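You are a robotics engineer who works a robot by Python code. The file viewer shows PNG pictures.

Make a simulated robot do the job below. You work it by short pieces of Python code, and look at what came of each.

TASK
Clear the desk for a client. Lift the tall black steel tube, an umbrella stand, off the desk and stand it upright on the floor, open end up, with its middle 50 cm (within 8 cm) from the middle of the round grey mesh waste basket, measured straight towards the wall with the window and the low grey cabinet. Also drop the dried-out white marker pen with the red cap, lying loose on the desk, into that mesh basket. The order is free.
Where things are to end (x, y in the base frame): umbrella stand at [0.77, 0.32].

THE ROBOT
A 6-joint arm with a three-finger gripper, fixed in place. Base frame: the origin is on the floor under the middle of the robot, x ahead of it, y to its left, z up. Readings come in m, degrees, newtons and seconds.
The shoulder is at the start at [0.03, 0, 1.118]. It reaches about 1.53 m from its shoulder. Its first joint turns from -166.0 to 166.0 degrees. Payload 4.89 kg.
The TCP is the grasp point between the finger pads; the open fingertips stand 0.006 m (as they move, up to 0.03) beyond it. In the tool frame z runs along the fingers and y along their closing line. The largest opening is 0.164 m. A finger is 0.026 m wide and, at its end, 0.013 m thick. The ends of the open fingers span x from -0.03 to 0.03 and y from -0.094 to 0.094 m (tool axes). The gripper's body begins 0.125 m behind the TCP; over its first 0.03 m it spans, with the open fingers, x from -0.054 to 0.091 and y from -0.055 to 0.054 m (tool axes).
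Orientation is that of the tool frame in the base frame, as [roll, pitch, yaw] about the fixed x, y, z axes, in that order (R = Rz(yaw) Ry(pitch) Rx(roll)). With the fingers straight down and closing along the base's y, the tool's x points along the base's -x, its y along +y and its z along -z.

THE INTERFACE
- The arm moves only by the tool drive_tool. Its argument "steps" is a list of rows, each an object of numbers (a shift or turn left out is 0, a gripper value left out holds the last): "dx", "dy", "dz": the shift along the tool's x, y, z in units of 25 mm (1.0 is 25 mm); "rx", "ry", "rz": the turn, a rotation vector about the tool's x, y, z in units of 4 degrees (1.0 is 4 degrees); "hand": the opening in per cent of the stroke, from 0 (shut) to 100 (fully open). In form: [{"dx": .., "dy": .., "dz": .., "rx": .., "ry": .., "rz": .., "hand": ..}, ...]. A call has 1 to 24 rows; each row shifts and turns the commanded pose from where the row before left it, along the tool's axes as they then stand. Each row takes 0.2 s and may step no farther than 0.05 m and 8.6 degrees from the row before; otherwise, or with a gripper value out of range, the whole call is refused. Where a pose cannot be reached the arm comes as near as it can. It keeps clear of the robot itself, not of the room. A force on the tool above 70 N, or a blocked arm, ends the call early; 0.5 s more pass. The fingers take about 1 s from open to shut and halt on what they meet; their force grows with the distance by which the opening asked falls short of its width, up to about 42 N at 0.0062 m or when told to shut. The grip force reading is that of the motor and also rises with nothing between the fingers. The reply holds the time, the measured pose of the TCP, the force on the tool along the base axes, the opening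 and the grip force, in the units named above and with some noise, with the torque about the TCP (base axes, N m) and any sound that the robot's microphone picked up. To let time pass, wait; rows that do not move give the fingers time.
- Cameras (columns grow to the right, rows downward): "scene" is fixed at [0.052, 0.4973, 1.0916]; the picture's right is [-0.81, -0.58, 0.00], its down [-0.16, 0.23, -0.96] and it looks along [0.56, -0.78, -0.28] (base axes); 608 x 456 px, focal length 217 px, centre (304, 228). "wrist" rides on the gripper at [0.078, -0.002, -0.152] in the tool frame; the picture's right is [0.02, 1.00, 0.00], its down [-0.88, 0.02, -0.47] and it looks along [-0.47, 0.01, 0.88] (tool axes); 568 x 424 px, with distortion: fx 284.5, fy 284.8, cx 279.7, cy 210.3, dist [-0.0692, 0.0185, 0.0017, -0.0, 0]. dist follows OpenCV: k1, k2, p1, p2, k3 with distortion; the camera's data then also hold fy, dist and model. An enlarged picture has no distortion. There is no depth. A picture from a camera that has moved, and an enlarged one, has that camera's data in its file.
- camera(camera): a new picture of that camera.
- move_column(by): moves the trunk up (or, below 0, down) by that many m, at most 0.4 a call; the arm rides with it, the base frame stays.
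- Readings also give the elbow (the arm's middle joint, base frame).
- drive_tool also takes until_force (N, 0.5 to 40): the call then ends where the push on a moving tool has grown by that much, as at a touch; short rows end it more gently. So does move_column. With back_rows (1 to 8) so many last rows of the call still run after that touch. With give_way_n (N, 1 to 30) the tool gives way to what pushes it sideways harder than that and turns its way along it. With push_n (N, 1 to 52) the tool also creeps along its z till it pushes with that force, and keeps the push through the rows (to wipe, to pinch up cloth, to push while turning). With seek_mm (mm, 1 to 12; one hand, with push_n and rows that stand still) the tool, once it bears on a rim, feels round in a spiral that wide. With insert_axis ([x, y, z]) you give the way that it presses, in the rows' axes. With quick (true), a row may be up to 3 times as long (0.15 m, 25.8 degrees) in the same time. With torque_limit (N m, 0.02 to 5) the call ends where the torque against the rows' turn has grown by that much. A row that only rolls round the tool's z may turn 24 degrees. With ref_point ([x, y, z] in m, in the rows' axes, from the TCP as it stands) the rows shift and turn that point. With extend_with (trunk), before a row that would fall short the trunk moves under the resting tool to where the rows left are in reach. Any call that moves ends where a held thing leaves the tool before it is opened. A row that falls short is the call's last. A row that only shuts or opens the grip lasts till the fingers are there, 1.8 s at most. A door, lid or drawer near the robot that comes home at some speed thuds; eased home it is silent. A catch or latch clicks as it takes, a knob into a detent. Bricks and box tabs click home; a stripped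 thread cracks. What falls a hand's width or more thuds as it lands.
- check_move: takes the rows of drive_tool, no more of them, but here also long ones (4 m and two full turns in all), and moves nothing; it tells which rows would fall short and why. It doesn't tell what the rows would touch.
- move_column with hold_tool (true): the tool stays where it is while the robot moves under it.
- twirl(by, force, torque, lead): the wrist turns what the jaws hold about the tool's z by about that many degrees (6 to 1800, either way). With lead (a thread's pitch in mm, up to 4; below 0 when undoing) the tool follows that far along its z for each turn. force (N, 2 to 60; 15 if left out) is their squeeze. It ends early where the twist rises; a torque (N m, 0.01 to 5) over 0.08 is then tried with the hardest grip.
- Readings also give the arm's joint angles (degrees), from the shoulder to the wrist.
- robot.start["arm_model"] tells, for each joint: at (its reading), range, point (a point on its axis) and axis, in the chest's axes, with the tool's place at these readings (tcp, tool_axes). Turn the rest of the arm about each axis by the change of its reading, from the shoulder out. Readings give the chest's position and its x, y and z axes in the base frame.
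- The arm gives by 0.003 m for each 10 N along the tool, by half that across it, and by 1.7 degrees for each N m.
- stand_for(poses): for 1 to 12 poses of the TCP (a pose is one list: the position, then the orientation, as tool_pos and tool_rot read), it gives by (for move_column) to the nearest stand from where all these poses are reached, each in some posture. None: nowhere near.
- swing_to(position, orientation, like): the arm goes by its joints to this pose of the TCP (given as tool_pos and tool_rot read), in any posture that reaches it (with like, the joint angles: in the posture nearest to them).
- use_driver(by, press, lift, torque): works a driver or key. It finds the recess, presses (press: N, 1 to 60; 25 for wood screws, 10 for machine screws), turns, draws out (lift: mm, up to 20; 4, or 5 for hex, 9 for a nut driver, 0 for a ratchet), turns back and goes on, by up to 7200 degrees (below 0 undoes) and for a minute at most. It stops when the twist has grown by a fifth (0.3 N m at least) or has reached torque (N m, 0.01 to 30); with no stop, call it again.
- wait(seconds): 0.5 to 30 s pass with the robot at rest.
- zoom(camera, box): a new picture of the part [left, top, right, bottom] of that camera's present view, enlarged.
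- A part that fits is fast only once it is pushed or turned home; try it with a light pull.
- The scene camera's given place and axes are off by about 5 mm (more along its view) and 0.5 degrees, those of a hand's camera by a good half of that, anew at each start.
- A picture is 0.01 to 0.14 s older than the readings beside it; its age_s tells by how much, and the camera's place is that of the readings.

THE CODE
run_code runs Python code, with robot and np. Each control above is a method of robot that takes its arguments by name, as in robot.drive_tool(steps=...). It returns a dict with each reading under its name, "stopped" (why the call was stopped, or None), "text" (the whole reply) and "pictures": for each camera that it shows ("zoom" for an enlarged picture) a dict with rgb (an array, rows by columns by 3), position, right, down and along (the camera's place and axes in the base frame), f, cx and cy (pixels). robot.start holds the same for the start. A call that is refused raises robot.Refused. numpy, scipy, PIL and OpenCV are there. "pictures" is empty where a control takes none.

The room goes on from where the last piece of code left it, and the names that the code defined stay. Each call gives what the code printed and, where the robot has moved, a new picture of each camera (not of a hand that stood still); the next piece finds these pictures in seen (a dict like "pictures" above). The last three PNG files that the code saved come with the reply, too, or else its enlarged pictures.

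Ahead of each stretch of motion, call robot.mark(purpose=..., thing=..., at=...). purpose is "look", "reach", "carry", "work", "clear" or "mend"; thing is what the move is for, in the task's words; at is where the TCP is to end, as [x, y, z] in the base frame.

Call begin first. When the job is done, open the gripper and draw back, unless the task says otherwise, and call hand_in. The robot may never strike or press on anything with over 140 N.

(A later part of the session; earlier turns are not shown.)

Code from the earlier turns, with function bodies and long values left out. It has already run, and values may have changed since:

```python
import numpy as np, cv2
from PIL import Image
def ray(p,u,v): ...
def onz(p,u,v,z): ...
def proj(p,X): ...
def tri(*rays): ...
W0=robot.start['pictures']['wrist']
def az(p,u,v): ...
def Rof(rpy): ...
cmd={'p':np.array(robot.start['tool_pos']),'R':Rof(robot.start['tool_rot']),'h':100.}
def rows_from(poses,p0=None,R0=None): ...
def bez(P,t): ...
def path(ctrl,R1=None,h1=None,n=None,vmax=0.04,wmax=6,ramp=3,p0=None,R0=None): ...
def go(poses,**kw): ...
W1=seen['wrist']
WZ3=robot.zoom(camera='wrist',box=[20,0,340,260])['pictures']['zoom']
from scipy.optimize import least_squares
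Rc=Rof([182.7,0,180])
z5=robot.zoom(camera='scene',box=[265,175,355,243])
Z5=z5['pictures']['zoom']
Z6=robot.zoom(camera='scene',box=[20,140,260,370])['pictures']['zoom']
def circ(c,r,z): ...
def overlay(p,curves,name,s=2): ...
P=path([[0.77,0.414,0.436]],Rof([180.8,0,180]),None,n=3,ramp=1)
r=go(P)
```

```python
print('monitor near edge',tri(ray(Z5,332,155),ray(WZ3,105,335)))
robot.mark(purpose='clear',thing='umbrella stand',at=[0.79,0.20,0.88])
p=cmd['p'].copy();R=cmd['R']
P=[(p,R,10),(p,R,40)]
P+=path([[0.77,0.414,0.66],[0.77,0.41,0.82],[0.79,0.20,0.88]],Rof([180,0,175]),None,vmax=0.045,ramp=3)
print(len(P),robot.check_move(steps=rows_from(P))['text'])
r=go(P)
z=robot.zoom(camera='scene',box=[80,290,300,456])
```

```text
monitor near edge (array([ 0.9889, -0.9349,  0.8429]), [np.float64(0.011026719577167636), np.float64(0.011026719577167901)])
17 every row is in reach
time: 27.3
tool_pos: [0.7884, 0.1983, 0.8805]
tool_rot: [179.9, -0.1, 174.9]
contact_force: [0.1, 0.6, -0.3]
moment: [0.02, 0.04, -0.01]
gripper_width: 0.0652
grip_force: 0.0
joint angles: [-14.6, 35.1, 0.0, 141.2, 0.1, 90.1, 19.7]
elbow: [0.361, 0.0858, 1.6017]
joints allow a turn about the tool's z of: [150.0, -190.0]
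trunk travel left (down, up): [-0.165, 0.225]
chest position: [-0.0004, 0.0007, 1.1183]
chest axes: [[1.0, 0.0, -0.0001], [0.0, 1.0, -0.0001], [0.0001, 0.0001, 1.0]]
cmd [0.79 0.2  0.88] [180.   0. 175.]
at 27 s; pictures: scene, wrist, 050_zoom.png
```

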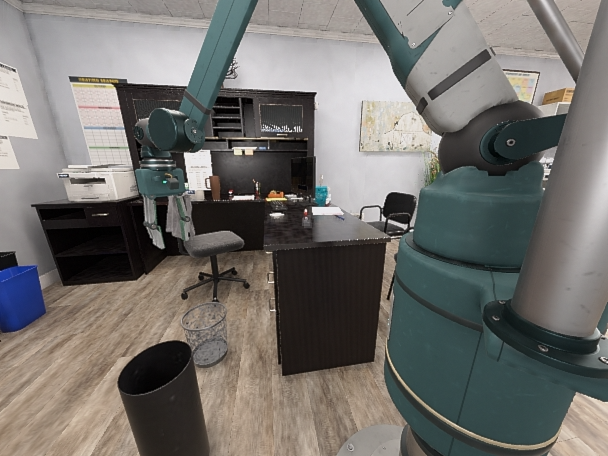

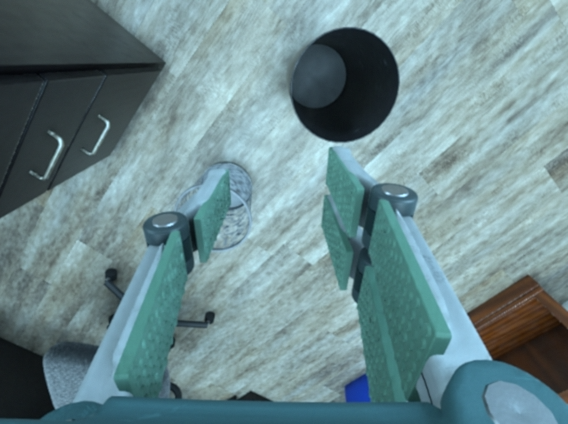

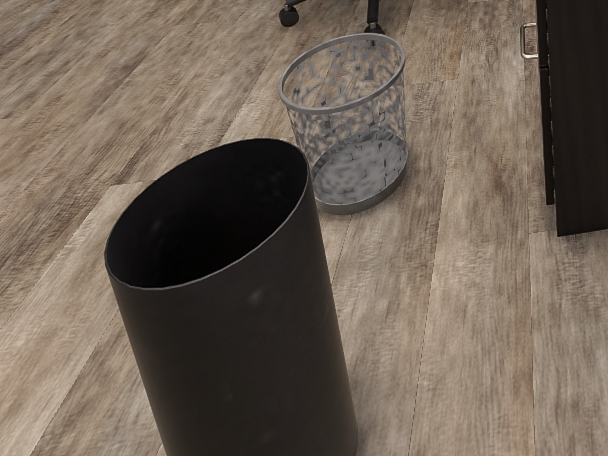

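```python
W3=seen['wrist']
Q=np.array([onz(W3,*q,0.478) for q in [(292,90),(399,80),(350,28),(340,142),(308,47),(385,120),(386,44),(305,126)]])
s=least_squares(lambda x:np.hypot(Q[:,0]-x[0],Q[:,1]-x[1])-x[2],[.75,.3,.1]);print('tube',s.x,np.abs(s.fun).max())
Rm=Rof([180,0,125])
P=path([[0.83,-0.25,0.96],[0.90,-0.68,0.95],[0.928,-0.75,0.865]],Rm,40,n=24,ramp=3)
print(robot.check_move(steps=rows_from(P))['text'])
print(robot.stand_for(poses=[[0.945,-0.775,0.785,180,0,125]])['text'])
robot.mark(purpose='reach',thing='white marker pen with the red cap',at=[0.94,-0.77,0.79])
r=go(P)
```

```text
tube [0.7636 0.3228 0.0981] 0.0005427535711467341
every row is in reach
by: None
time: 32.7
tool_pos: [0.9262, -0.7493, 0.8639]
tool_rot: [-179.8, -0.1, 125.2]
contact_force: [-1.0, 1.0, -0.6]
moment: [0.0, 0.0, 0.02]
gripper_width: 0.0652
grip_force: 0.1
joint angles: [39.9, 68.3, 0.0, 108.7, -0.1, 90.2, 15.0]
elbow: [0.451, -0.3545, 1.3376]
joints allow a turn about the tool's z of: [150.0, -180.0]
trunk travel left (down, up): [-0.165, 0.225]
chest position: [-0.0005, 0.0006, 1.1183]
chest axes: [[1.0, -0.0001, 0.0], [0.0001, 1.0, 0.0], [0.0, 0.0, 1.0]]
cmd [ 0.928 -0.75   0.865] [180.   0. 125.]
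at 33 s; pictures: scene, wrist
```

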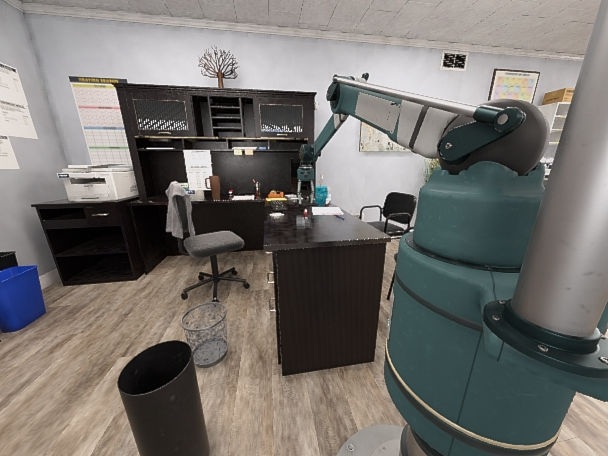

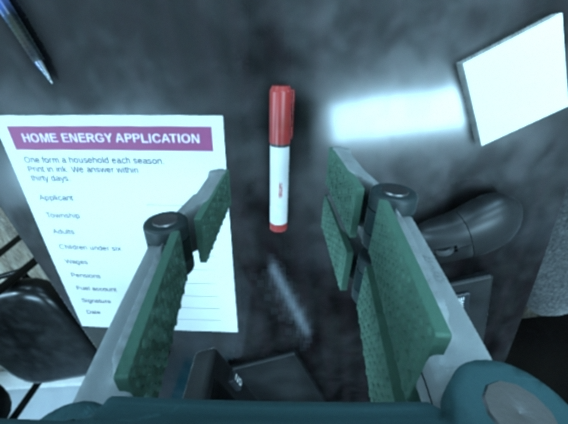

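```python
W4=seen['wrist']
a=onz(W4,282,86,0.766);b=onz(W4,278,231,0.766)
print(a,b,(a+b)/2,np.linalg.norm(a-b),np.degrees(np.arctan2(*(a-b)[[1,0]])))
print('width',np.linalg.norm(onz(W4,269.5,160,0.766)-onz(W4,290.5,160,0.766)))
print('paper',onz(W4,225,115,0.756),onz(W4,237,332,0.756),onz(W4,79,331,0.756))
print('paper size',np.linalg.norm(onz(W4,225,115,0.756)-onz(W4,237,332,0.756)),np.linalg.norm(onz(W4,79,331,0.756)-onz(W4,237,332,0.756)))
m=(a+b)/2
print(robot.check_move(steps=rows_from(path([[m[0],m[1],0.785]],Rm)))['text'])
z=robot.zoom(camera='scene',box=[270,165,350,230])
Z7=z['pictures']['zoom']
print(proj(Z7,[[0.9262,-0.7493,0.8639],[0.9262,-0.7493,0.8339],a,b]))
```

```text
[ 0.8921 -0.7006  0.766 ] [ 0.9723 -0.8156  0.766 ] [ 0.9322 -0.7581  0.766 ] 0.14018907049342327 124.89920338470564
width 0.019255915484098003
paper [ 0.866  -0.7507  0.756 ] [ 1.0274 -0.9862  0.756 ] [ 0.848  -1.1251  0.756 ]
paper size 0.2855720370644917 0.22691556095404797
every row is in reach
[[274.3001 238.8896]
 [274.2329 268.5982]
 [274.0261 347.3473]
 [274.4163 318.856 ]]
at 33 s; pictures: scene, wrist, 057_zoom.png
```

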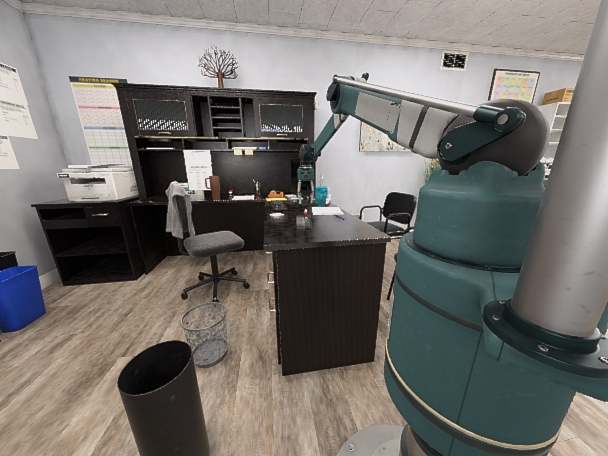

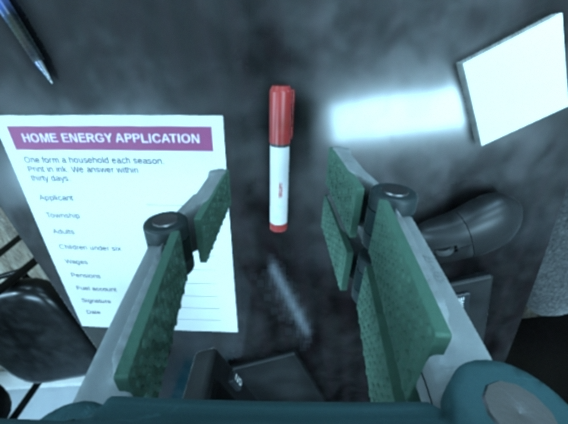

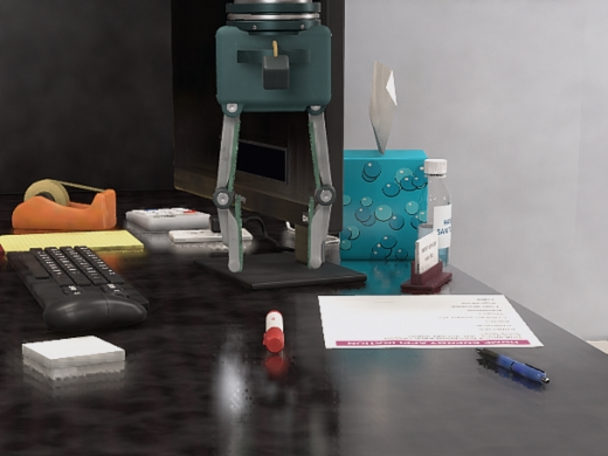

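```python
g=np.array([0.9385,-0.767,0.791])
robot.mark(purpose='reach',thing='white marker pen with the red cap',at=g.tolist())
P=path([[g[0],g[1],0.83],g],Rm,28,n=6,ramp=3)
c=robot.check_move(steps=rows_from(P))['text'];print(c)
if 'every row' in c:
    P+=[(g,Rm,8)]
    r=go(P)
    z=robot.zoom(camera='scene',box=[270,175,350,235])
```

```text
every row is in reach
time: 35.0
tool_pos: [0.939, -0.7672, 0.7916]
tool_rot: [-179.7, 0.0, 125.2]
contact_force: [0.1, -0.1, -0.4]
moment: [-0.01, 0.02, 0.0]
gripper_width: 0.0167
grip_force: 12.4
joint angles: [40.1, 75.3, 0.0, 109.2, -0.3, 90.0, 14.8]
elbow: [0.4682, -0.3679, 1.2699]
joints allow a turn about the tool's z of: [150.0, -180.0]
trunk travel left (down, up): [-0.165, 0.225]
chest position: [-0.0005, 0.0006, 1.1183]
chest axes: [[1.0, 0.0, 0.0], [0.0, 1.0, 0.0], [0.0, 0.0, 1.0]]
cmd [ 0.9385 -0.767   0.791 ] [180.   0. 125.]
at 35 s; pictures: scene, wrist, 061_zoom.png
```

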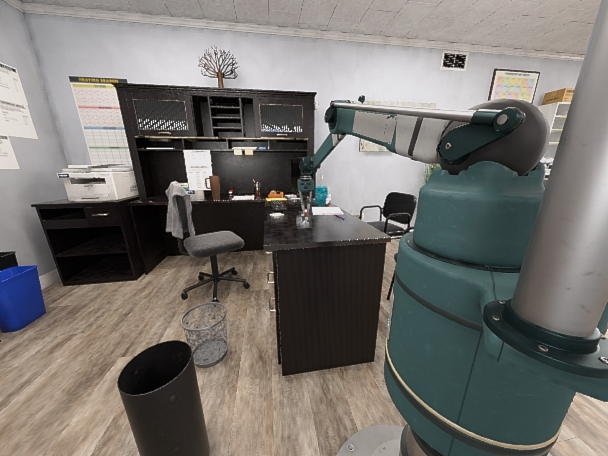

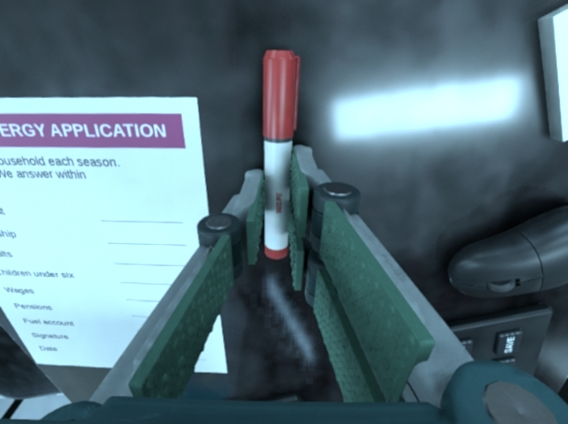

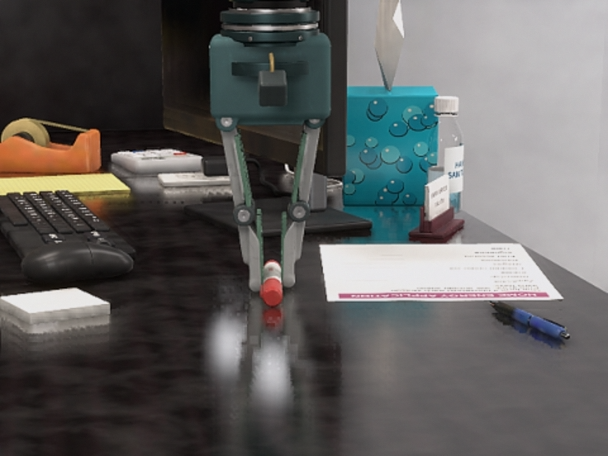

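```python
print('chair',onz(W0,165,325,0.5),onz(W0,85,308,0.5),onz(W1,298,285,0.5),onz(W1,225,263,0.5))
Rb=Rof([180,25,178])
P=path([[0.935,-0.76,0.98],[0.99,-0.45,0.92],[1.10,-0.02,0.98],[1.122,-0.027,0.48]],Rb,None,n=24,ramp=2)
X=np.array([q[0] for q in P]);print(np.c_[X,(X[:,0]+X[:,1]-0.588)/1.414,np.r_[0,np.linalg.norm(np.diff(X,axis=0),axis=1)]])
print(robot.check_move(steps=rows_from(P))['text'])
```

```text
chair [ 1.5    -0.2206  0.5   ] [ 1.4156 -0.5378  0.5   ] [ 1.5633 -0.2746  0.5   ] [ 1.4441 -0.5954  0.5   ]
[[ 0.9384 -0.7641  0.8144 -0.2926  0.    ]
 [ 0.941  -0.744   0.8566 -0.2766  0.0468]
 [ 0.9471 -0.708   0.886  -0.2468  0.0469]
 [ 0.955  -0.6651  0.9039 -0.2108  0.0471]
 [ 0.9639 -0.62    0.9143 -0.1726  0.0472]
 [ 0.9734 -0.5741  0.9199 -0.1334  0.0472]
 [ 0.9832 -0.5279  0.9219 -0.0939  0.0472]
 [ 0.9933 -0.4818  0.921  -0.0541  0.0472]
 [ 1.0036 -0.4359  0.9173 -0.0144  0.0472]
 [ 1.0141 -0.3903  0.9108  0.0253  0.0472]
 [ 1.0249 -0.3453  0.9016  0.0648  0.0472]
 [ 1.0357 -0.301   0.8892  0.1037  0.0472]
 [ 1.0465 -0.2579  0.8733  0.1419  0.0472]
 [ 1.0573 -0.2165  0.8535  0.1788  0.0472]
 [ 1.0679 -0.1774  0.8293  0.2139  0.0472]
 [ 1.078  -0.1415  0.8004  0.2465  0.0472]
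 [ 1.0874 -0.1098  0.7667  0.2755  0.0472]
 [ 1.0958 -0.0832  0.7286  0.3003  0.0472]
 [ 1.1031 -0.0621  0.6871  0.3204  0.0472]
 [ 1.1092 -0.0464  0.643   0.3358  0.0472]
 [ 1.1141 -0.0358  0.5973  0.3468  0.0472]
 [ 1.118  -0.0295  0.5506  0.3539  0.0472]
 [ 1.1209 -0.027   0.5036  0.3577  0.0472]
 [ 1.122  -0.027   0.48    0.3586  0.0236]]
every row is in reach
at 35 s; pictures: scene, wrist
```

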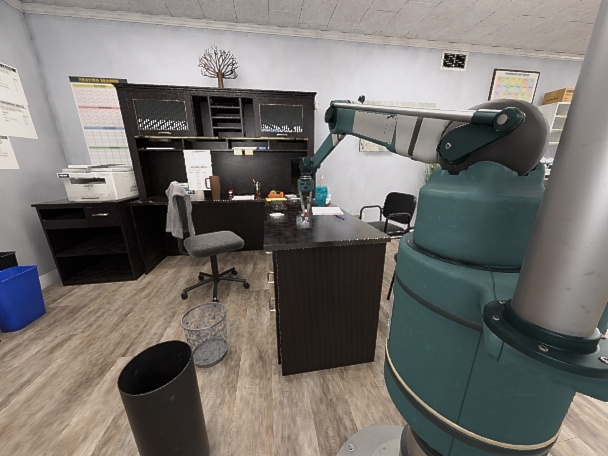

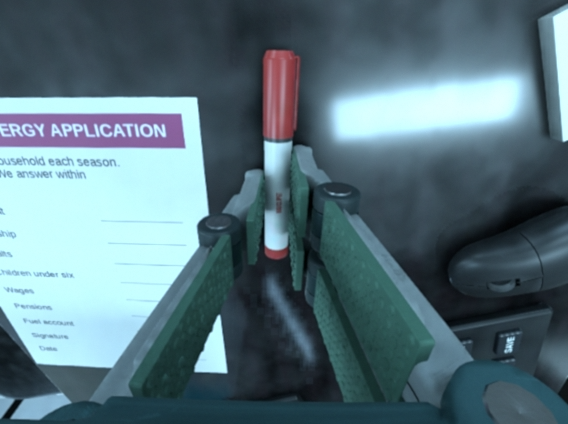

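```python
robot.mark(purpose='carry',thing='white marker pen with the red cap',at=[1.122,-0.027,0.32])
r=go(P)
z=robot.zoom(camera='scene',box=[130,150,350,380])
```

```text
time: 40.3
tool_pos: [1.1207, -0.0268, 0.4772]
tool_rot: [-179.9, 24.9, 178.1]
contact_force: [0.4, 0.1, 0.4]
moment: [0.02, 0.03, 0.0]
gripper_width: 0.0167
grip_force: 19.9
joint angles: [1.3, 80.5, 0.0, 149.2, -0.4, 65.0, 0.7]
elbow: [0.6152, -0.012, 1.2121]
joints allow a turn about the tool's z of: [170.0, -170.0]
trunk travel left (down, up): [-0.165, 0.225]
chest position: [-0.0006, 0.0006, 1.1184]
chest axes: [[1.0, 0.0001, 0.0], [-0.0001, 1.0, 0.0], [0.0, 0.0, 1.0]]
cmd [ 1.122 -0.027  0.48 ] [180.  25. 178.]
at 40 s; pictures: scene, wrist, 066_zoom.png
```

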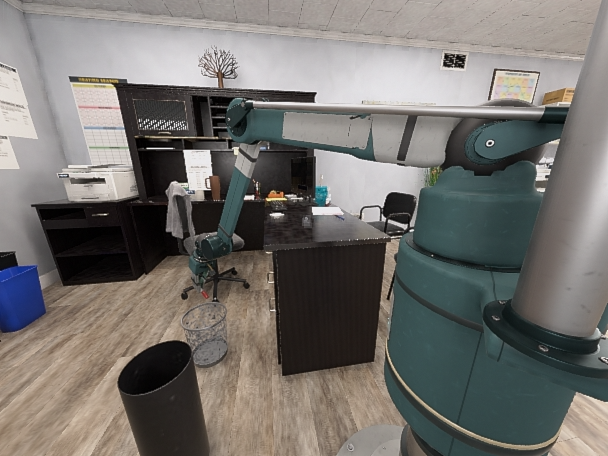

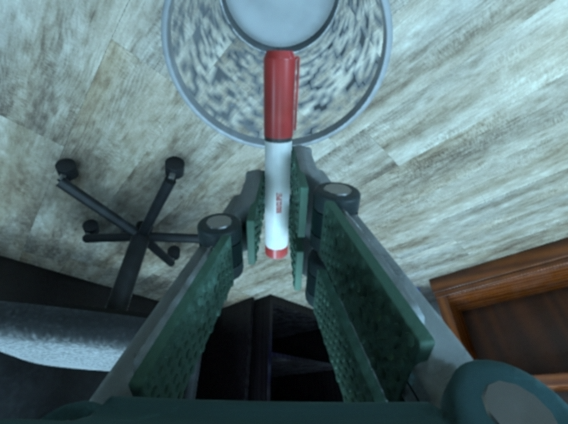

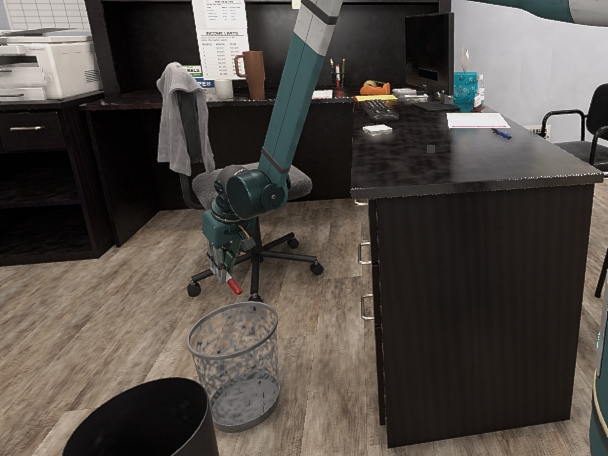

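```python
W5=seen['wrist']
Q=np.array([onz(W5,*q,0.268) for q in [(166,20),(172,66),(198,111),(245,141),(310,140),(355,113),(381,72),(389,20)]])
s=least_squares(lambda x:np.hypot(Q[:,0]-x[0],Q[:,1]-x[1])-x[2],[1.1,0,.1]);print('basket',s.x,np.abs(s.fun).max())
if np.hypot(s.x[0]-1.122,s.x[1]+0.027)<0.02:
    r=robot.move_column(by=-0.16);print(r['text'])
    z=robot.zoom(camera='scene',box=[150,250,290,380])
```

```text
basket [ 1.1341 -0.031   0.1188] 0.001547777626736524
time: 42.8
tool_pos: [1.1202, -0.0276, 0.3183]
tool_rot: [-179.9, 24.9, 178.1]
contact_force: [0.5, -0.5, 0.1]
moment: [0.01, 0.0, 0.02]
gripper_width: 0.0167
grip_force: 20.0
joint angles: [1.3, 80.3, 0.0, 149.1, -0.4, 65.1, 0.8]
elbow: [0.6107, -0.0145, 1.0597]
trunk travel left (down, up): [-0.005, 0.385]
chest position: [0.0003, 0.0003, 0.9572]
chest axes: [[1.0, 0.0, 0.0], [0.0, 1.0, 0.0], [0.0, 0.0, 1.0]]
at 43 s; pictures: scene, wrist, 069_zoom.png
```

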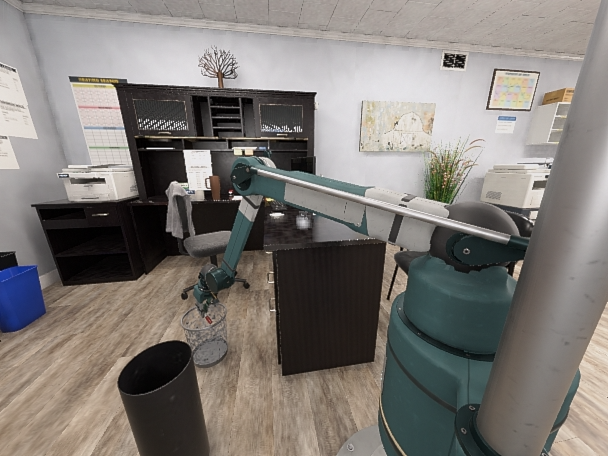

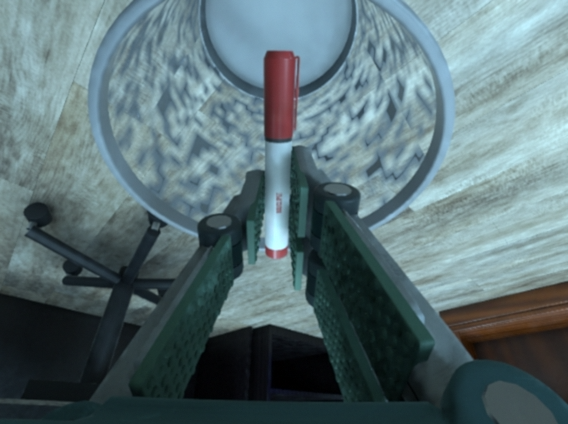

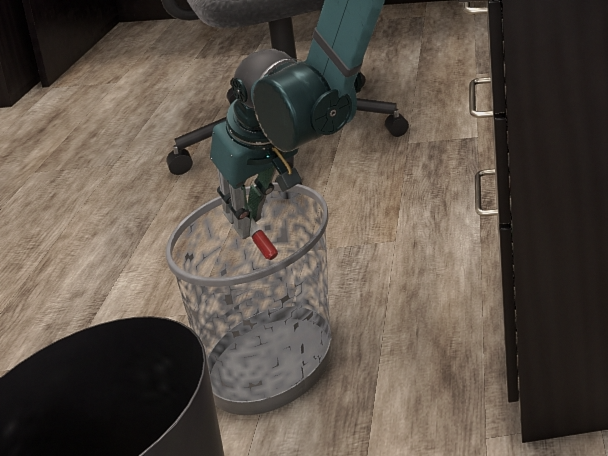

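```python
cmd['p']=np.array([1.122,-0.027,0.32])
robot.mark(purpose='clear',thing='white marker pen with the red cap',at=[1.06,-0.01,0.60])
p=cmd['p'].copy();R=cmd['R'];cmd['h']=45
P=[(p,R,45)]+path([[1.10,-0.025,0.46],[1.06,-0.01,0.60]],Rof([180,0,180]),100,vmax=0.045,ramp=3)
print(robot.check_move(steps=rows_from(P))['text'])
r=go(P)
za=robot.zoom(camera='scene',box=[100,280,290,456])
zb=robot.zoom(camera='scene',box=[265,175,355,243])
```

```text
every row is in reach
time: 46.1
tool_pos: [1.059, -0.0086, 0.5968]
tool_rot: [-179.8, 0.0, -179.8]
contact_force: [0.3, 1.2, -0.7]
moment: [-0.1, -0.01, -0.01]
gripper_width: 0.1642
grip_force: 0.1
joint angles: [0.4, 60.2, 0.0, 130.9, -0.2, 89.9, -0.6]
elbow: [0.5433, -0.0033, 1.2522]
joints allow a turn about the tool's z of: [170.0, -170.0]
trunk travel left (down, up): [-0.005, 0.385]
chest position: [0.0004, 0.0004, 0.957]
chest axes: [[1.0, -0.0001, 0.0], [0.0001, 1.0, -0.0001], [0.0, 0.0001, 1.0]]
heard: thud
cmd [ 1.06 -0.01  0.6 ] [180.   0. 180.]
at 46 s; pictures: scene, wrist, 073_zoom.png, 074_zoom.png
```

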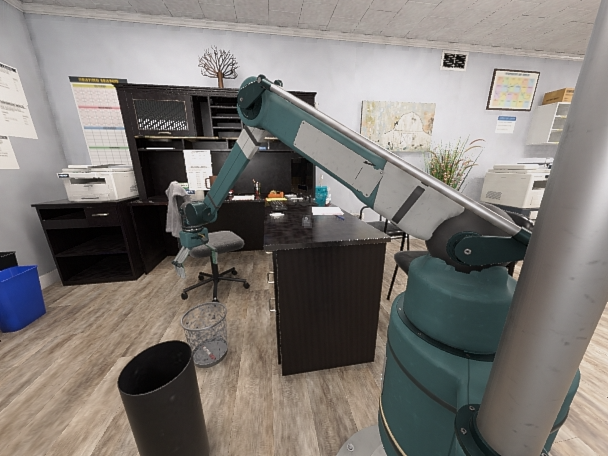

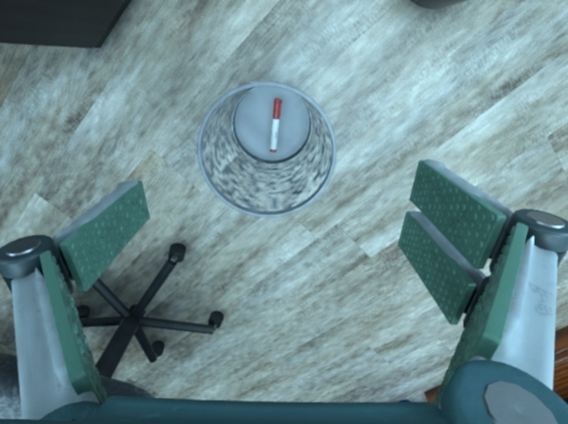

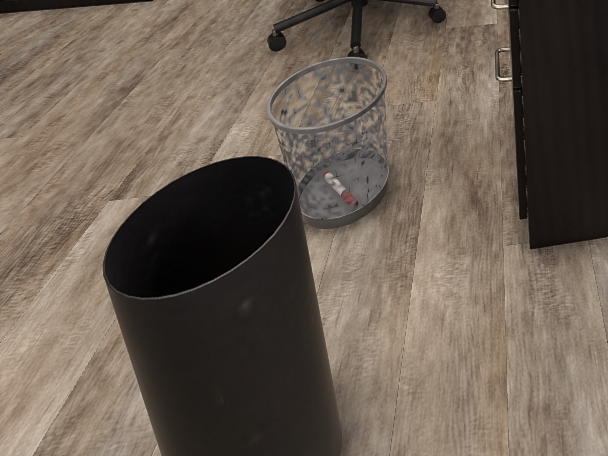

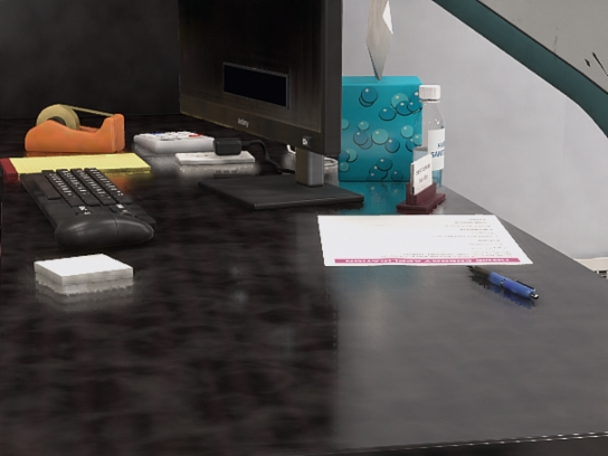

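Request:
hand_in()

```text
Handed in.
```

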